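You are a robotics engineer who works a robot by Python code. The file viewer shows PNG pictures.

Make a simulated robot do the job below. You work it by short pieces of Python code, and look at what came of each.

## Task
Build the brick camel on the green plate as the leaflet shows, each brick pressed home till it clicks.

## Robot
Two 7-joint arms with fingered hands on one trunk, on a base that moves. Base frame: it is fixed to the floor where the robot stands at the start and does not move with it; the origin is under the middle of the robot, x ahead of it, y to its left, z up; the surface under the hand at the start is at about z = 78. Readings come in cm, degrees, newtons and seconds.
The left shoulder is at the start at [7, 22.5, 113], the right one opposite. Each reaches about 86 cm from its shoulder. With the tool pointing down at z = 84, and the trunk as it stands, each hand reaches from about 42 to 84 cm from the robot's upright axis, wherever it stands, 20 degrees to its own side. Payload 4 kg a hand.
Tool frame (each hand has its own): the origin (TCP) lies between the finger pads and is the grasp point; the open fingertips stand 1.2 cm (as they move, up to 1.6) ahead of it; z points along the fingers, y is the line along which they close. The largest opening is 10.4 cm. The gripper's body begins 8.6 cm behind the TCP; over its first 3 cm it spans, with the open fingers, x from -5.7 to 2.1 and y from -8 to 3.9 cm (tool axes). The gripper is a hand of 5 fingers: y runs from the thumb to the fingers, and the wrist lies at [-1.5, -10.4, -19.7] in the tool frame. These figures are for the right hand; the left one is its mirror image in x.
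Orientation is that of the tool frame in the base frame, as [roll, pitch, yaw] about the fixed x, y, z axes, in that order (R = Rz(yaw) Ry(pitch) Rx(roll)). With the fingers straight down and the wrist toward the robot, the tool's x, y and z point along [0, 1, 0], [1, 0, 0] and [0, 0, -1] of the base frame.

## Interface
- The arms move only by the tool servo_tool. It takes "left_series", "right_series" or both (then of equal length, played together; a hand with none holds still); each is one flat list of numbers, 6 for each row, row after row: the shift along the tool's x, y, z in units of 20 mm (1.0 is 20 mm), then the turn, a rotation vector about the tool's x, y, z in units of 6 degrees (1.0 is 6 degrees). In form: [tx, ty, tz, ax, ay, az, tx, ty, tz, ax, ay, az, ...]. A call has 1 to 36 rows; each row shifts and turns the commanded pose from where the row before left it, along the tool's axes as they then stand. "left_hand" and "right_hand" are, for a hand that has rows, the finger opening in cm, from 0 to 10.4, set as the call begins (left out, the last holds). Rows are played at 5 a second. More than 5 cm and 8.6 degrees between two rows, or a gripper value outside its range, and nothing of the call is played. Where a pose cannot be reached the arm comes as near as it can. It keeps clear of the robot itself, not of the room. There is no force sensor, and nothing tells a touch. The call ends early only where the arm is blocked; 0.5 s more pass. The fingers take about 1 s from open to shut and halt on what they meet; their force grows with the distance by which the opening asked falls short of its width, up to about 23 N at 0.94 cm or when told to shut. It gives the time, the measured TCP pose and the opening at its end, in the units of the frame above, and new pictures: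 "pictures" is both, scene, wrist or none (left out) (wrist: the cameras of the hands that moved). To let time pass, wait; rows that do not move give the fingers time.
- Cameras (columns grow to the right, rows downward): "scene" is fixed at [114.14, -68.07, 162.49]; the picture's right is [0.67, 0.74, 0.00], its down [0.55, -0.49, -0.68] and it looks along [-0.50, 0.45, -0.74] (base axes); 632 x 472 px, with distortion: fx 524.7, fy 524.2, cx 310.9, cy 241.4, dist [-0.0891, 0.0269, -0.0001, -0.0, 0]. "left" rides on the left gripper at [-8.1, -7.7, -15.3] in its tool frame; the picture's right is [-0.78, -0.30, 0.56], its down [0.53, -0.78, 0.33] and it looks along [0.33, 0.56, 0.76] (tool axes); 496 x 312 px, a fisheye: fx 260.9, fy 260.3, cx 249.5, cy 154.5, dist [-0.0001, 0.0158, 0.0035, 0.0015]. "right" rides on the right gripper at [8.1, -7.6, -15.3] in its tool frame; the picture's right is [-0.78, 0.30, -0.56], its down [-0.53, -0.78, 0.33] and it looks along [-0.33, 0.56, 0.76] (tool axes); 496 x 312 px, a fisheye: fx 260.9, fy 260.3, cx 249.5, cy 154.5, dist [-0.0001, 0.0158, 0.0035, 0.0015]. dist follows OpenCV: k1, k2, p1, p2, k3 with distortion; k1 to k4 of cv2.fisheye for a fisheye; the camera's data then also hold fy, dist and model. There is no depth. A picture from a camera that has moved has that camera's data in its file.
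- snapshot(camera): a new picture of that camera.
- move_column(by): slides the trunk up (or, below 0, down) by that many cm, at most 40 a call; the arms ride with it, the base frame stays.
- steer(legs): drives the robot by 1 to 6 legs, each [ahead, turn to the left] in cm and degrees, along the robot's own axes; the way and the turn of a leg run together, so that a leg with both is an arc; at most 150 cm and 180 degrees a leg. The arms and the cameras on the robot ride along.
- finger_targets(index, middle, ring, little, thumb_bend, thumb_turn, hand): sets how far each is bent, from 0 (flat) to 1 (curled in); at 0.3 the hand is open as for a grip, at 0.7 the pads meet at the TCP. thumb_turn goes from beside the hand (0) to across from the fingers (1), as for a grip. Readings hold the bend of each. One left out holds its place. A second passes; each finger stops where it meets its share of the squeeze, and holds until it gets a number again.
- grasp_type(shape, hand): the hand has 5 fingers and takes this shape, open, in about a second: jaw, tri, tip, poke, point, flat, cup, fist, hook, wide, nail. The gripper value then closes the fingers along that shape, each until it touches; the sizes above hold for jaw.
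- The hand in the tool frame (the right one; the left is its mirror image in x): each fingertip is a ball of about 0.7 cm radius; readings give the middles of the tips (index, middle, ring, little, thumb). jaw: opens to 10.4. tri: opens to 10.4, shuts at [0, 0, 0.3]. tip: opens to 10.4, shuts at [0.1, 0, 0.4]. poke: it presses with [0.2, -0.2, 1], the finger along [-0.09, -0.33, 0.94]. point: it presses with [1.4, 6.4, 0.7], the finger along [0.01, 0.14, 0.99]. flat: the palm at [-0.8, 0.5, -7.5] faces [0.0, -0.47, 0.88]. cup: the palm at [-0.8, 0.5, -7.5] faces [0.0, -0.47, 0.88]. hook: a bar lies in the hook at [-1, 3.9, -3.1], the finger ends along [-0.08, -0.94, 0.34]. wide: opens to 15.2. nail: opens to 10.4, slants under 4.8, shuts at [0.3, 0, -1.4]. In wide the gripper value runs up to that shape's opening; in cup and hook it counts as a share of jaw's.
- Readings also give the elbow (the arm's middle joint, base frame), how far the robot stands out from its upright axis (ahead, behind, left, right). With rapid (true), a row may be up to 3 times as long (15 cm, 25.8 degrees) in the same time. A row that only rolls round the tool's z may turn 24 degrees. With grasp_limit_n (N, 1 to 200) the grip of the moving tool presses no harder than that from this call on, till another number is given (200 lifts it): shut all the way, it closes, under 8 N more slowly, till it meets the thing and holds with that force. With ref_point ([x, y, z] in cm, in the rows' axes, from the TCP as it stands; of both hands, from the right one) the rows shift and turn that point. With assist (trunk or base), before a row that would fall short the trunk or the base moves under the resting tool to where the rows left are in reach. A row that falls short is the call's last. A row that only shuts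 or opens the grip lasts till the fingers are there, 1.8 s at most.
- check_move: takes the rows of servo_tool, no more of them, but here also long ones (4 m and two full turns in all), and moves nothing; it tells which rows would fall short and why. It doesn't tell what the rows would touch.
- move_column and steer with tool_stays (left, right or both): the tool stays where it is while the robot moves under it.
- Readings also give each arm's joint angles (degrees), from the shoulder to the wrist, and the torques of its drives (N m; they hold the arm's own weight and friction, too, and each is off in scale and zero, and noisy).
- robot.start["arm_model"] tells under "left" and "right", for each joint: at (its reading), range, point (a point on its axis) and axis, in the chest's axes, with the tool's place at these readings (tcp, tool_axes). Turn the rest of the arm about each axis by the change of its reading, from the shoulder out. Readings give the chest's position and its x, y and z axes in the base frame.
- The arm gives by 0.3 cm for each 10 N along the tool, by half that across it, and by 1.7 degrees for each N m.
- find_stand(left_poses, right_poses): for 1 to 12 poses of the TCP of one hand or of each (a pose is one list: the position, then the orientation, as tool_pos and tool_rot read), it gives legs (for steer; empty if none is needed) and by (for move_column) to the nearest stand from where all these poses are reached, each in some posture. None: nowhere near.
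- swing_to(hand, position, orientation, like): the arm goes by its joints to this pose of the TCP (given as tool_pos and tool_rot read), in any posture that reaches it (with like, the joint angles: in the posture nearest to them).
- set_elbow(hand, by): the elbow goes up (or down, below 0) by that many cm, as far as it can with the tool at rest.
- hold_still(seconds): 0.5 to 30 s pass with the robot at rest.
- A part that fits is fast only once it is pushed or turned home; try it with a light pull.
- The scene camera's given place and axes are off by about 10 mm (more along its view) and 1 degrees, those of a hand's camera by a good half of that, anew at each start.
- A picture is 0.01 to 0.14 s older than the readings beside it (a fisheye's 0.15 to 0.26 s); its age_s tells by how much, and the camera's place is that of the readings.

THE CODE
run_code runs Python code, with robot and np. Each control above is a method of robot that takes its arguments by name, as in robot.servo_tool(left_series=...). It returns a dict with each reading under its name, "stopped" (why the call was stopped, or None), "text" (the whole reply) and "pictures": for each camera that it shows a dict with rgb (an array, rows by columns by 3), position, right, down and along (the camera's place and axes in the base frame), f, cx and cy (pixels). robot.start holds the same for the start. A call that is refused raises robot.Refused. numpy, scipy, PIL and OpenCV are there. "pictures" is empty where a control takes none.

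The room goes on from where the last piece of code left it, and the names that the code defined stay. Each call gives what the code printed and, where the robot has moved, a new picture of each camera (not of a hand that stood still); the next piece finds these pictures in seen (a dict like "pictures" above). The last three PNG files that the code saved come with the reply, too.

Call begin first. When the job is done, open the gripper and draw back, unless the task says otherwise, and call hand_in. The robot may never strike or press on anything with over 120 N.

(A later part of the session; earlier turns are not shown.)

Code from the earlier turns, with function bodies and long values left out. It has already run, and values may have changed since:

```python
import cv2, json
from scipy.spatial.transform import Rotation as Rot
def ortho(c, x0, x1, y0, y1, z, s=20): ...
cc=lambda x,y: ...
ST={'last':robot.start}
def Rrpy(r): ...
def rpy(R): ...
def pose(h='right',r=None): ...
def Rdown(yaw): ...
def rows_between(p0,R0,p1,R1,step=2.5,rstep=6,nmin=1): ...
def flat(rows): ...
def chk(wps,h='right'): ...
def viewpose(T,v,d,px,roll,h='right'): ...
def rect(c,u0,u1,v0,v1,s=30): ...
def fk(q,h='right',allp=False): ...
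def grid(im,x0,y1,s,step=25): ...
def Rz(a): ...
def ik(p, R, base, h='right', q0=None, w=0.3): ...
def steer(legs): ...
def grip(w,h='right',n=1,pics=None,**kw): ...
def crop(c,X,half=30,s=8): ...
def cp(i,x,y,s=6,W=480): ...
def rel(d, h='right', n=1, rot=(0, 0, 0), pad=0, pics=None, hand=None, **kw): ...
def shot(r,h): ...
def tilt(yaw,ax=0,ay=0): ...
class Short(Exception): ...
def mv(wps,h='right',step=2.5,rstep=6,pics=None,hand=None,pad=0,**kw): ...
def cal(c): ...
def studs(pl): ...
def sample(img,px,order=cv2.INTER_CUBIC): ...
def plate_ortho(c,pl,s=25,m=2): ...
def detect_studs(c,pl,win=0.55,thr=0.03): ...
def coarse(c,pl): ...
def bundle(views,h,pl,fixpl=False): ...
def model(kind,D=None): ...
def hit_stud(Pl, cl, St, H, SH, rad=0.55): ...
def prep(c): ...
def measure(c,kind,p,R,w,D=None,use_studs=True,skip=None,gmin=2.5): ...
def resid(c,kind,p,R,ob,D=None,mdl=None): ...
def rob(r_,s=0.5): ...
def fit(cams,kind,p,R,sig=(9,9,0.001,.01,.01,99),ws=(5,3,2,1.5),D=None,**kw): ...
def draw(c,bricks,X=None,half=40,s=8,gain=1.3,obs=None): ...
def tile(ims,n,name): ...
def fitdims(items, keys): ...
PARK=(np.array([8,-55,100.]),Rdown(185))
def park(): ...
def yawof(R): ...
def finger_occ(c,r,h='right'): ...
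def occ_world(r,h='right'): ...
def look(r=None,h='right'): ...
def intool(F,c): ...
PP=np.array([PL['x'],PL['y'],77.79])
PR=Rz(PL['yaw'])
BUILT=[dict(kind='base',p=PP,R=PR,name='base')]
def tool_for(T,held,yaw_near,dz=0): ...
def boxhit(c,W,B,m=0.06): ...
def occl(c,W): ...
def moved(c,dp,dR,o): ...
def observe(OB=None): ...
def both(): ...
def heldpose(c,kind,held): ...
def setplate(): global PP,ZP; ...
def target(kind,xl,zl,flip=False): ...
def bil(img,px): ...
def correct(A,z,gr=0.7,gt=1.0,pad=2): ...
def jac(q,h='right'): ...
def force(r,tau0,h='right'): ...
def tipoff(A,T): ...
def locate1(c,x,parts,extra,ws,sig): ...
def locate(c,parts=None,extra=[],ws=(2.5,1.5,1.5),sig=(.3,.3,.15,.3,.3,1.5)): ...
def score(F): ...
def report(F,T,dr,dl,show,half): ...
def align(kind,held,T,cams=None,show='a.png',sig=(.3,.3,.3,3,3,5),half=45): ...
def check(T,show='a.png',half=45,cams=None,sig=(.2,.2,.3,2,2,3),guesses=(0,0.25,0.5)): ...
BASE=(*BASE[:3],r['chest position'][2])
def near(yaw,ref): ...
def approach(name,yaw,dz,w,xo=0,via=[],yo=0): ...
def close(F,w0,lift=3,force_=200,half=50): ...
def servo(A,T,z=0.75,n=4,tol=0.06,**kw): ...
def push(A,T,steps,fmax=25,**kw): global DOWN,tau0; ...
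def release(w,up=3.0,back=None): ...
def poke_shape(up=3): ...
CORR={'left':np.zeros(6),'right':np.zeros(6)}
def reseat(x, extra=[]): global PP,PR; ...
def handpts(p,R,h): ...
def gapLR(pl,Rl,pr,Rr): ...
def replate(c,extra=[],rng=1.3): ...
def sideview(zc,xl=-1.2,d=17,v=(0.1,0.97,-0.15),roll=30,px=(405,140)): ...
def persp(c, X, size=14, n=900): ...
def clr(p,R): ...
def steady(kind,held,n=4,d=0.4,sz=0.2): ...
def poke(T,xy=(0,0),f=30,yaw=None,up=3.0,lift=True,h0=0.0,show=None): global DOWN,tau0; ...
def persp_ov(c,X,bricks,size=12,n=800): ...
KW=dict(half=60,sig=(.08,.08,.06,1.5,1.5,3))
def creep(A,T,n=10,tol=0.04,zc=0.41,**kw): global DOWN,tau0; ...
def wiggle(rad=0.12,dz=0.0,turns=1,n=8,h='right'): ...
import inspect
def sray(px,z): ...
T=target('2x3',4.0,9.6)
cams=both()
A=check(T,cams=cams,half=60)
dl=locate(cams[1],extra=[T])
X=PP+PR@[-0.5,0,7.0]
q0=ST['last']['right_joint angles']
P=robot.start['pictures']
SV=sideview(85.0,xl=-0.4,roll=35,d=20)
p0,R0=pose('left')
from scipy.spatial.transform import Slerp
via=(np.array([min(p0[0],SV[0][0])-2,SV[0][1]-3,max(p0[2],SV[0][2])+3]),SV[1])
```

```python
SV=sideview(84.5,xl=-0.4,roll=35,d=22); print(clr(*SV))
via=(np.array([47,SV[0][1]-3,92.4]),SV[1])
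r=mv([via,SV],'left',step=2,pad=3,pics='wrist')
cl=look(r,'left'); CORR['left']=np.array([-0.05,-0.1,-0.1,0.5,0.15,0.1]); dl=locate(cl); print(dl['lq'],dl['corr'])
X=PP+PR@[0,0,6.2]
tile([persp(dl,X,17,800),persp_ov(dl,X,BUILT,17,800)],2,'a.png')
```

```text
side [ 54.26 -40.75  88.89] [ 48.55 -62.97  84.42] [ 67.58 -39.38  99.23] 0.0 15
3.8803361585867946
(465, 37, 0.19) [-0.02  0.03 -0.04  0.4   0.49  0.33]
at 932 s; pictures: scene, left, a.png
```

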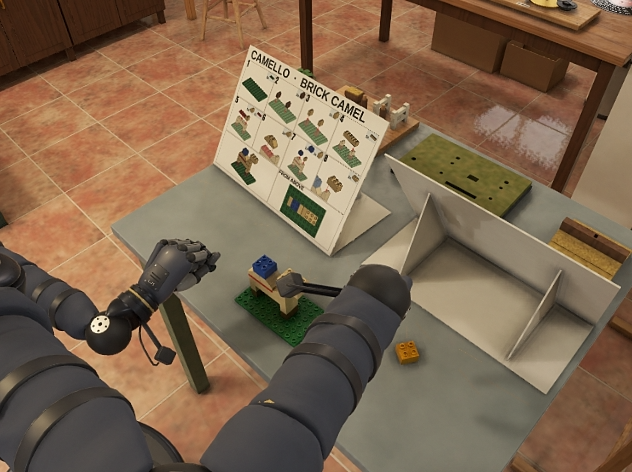

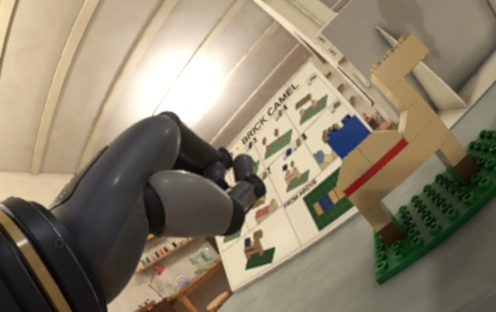

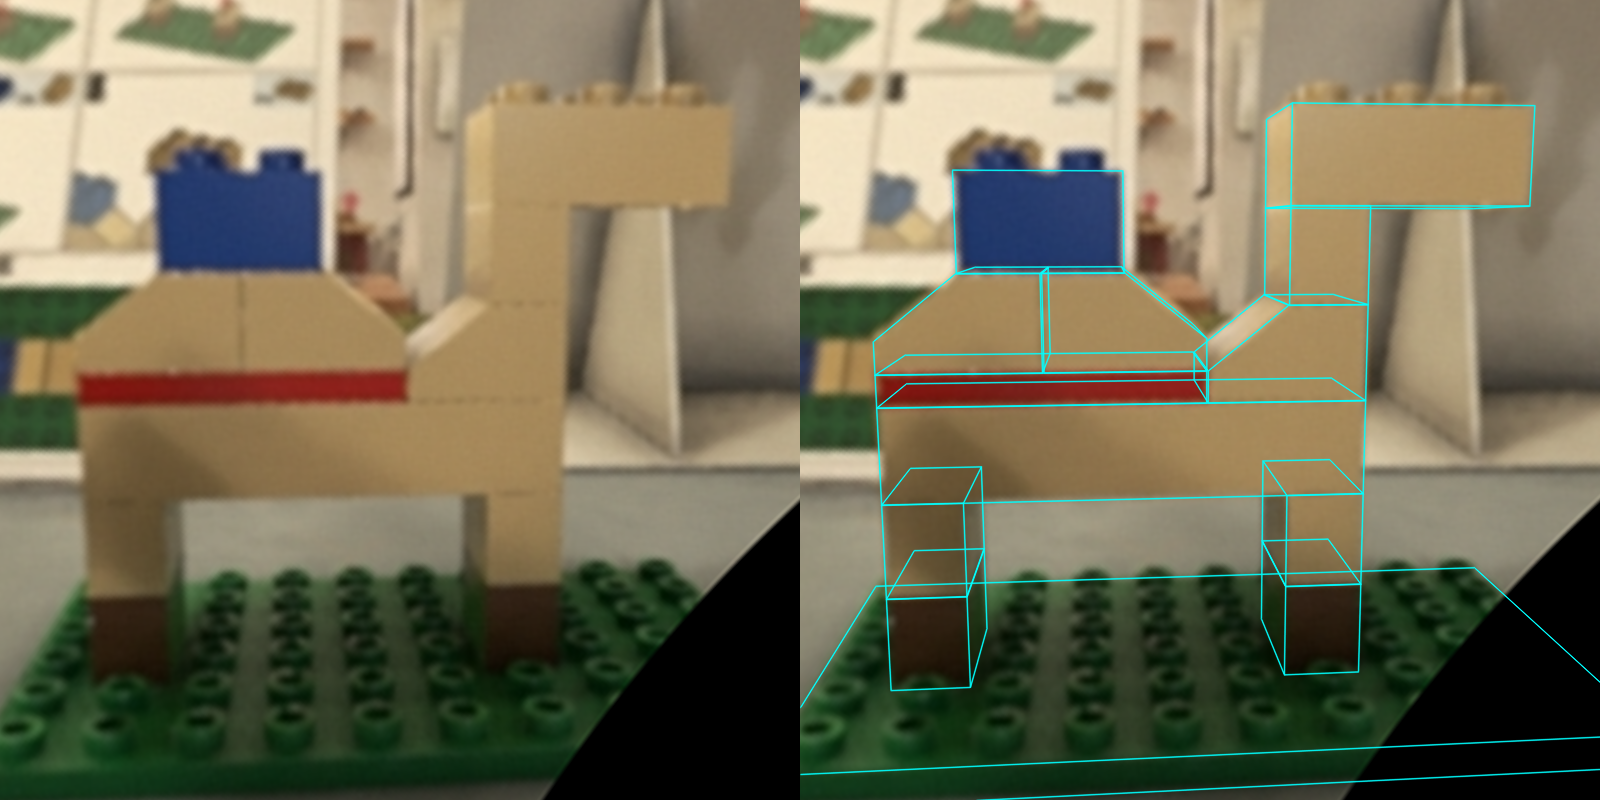

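```python
mv([via,PARK],'left',step=3,rstep=8,pad=1)
ST['last']=robot.grasp_type(shape='jaw',hand='left')
ST['last']=robot.grasp_type(shape='jaw',hand='right')
p,R=pose(); r=mv([(p+[2,-2,4],R)],pad=2,hand=10.4,grasp_limit_n=200)
r=robot.hold_still(seconds=3); ST['last']=r
print(r['right_tool_pos'],r['right_gripper_width'],r['left_tool_pos'],r['left_gripper_width'])
s=robot.snapshot(camera='scene')['pictures']['scene']['rgb']; s0=robot.start['pictures']['scene']['rgb']
from PIL import Image
Image.fromarray(np.hstack([cv2.resize(s0,None,fx=1.4,fy=1.4,interpolation=cv2.INTER_CUBIC),cv2.resize(s,None,fx=1.4,fy=1.4,interpolation=cv2.INTER_CUBIC)])).save('a.png')
```

```text
[88.05, -36.02, 100.28] 10.3 [8.09, -55.28, 100.03] 10.41
at 942 s; pictures: scene, right, left, a.png
```

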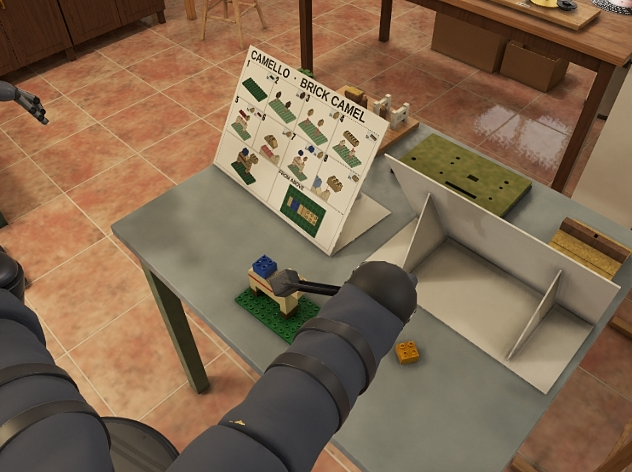

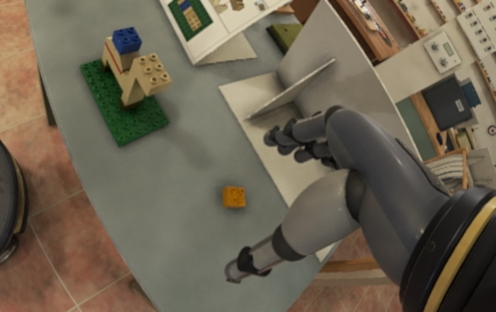

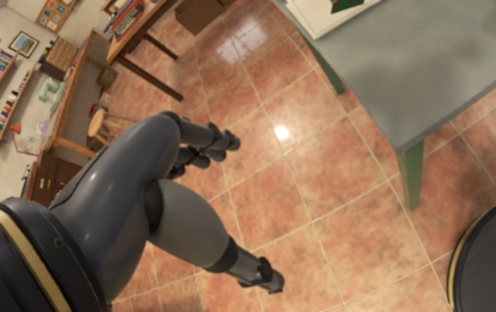

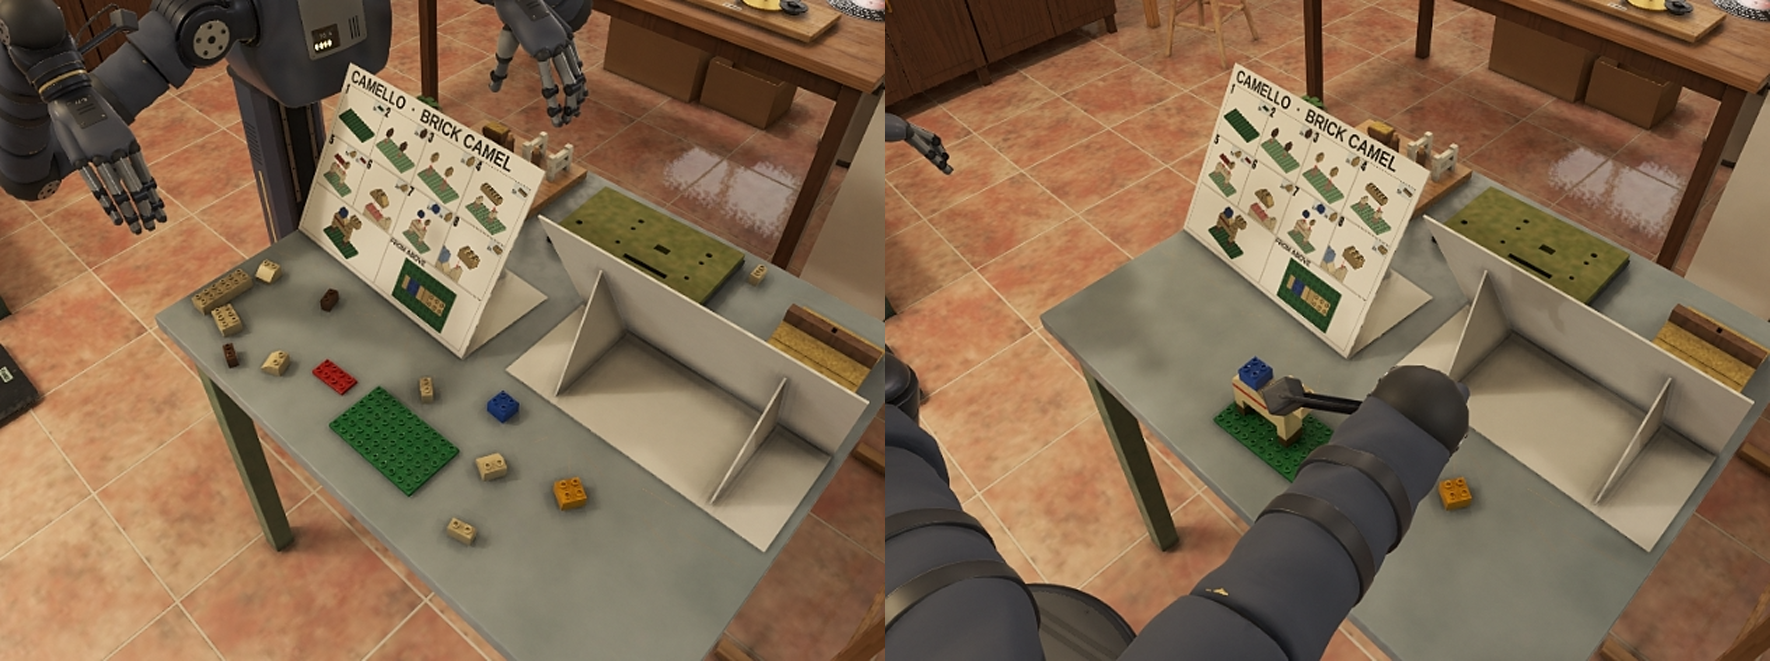

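Request:
hand_in()

```text
Handed in.
```

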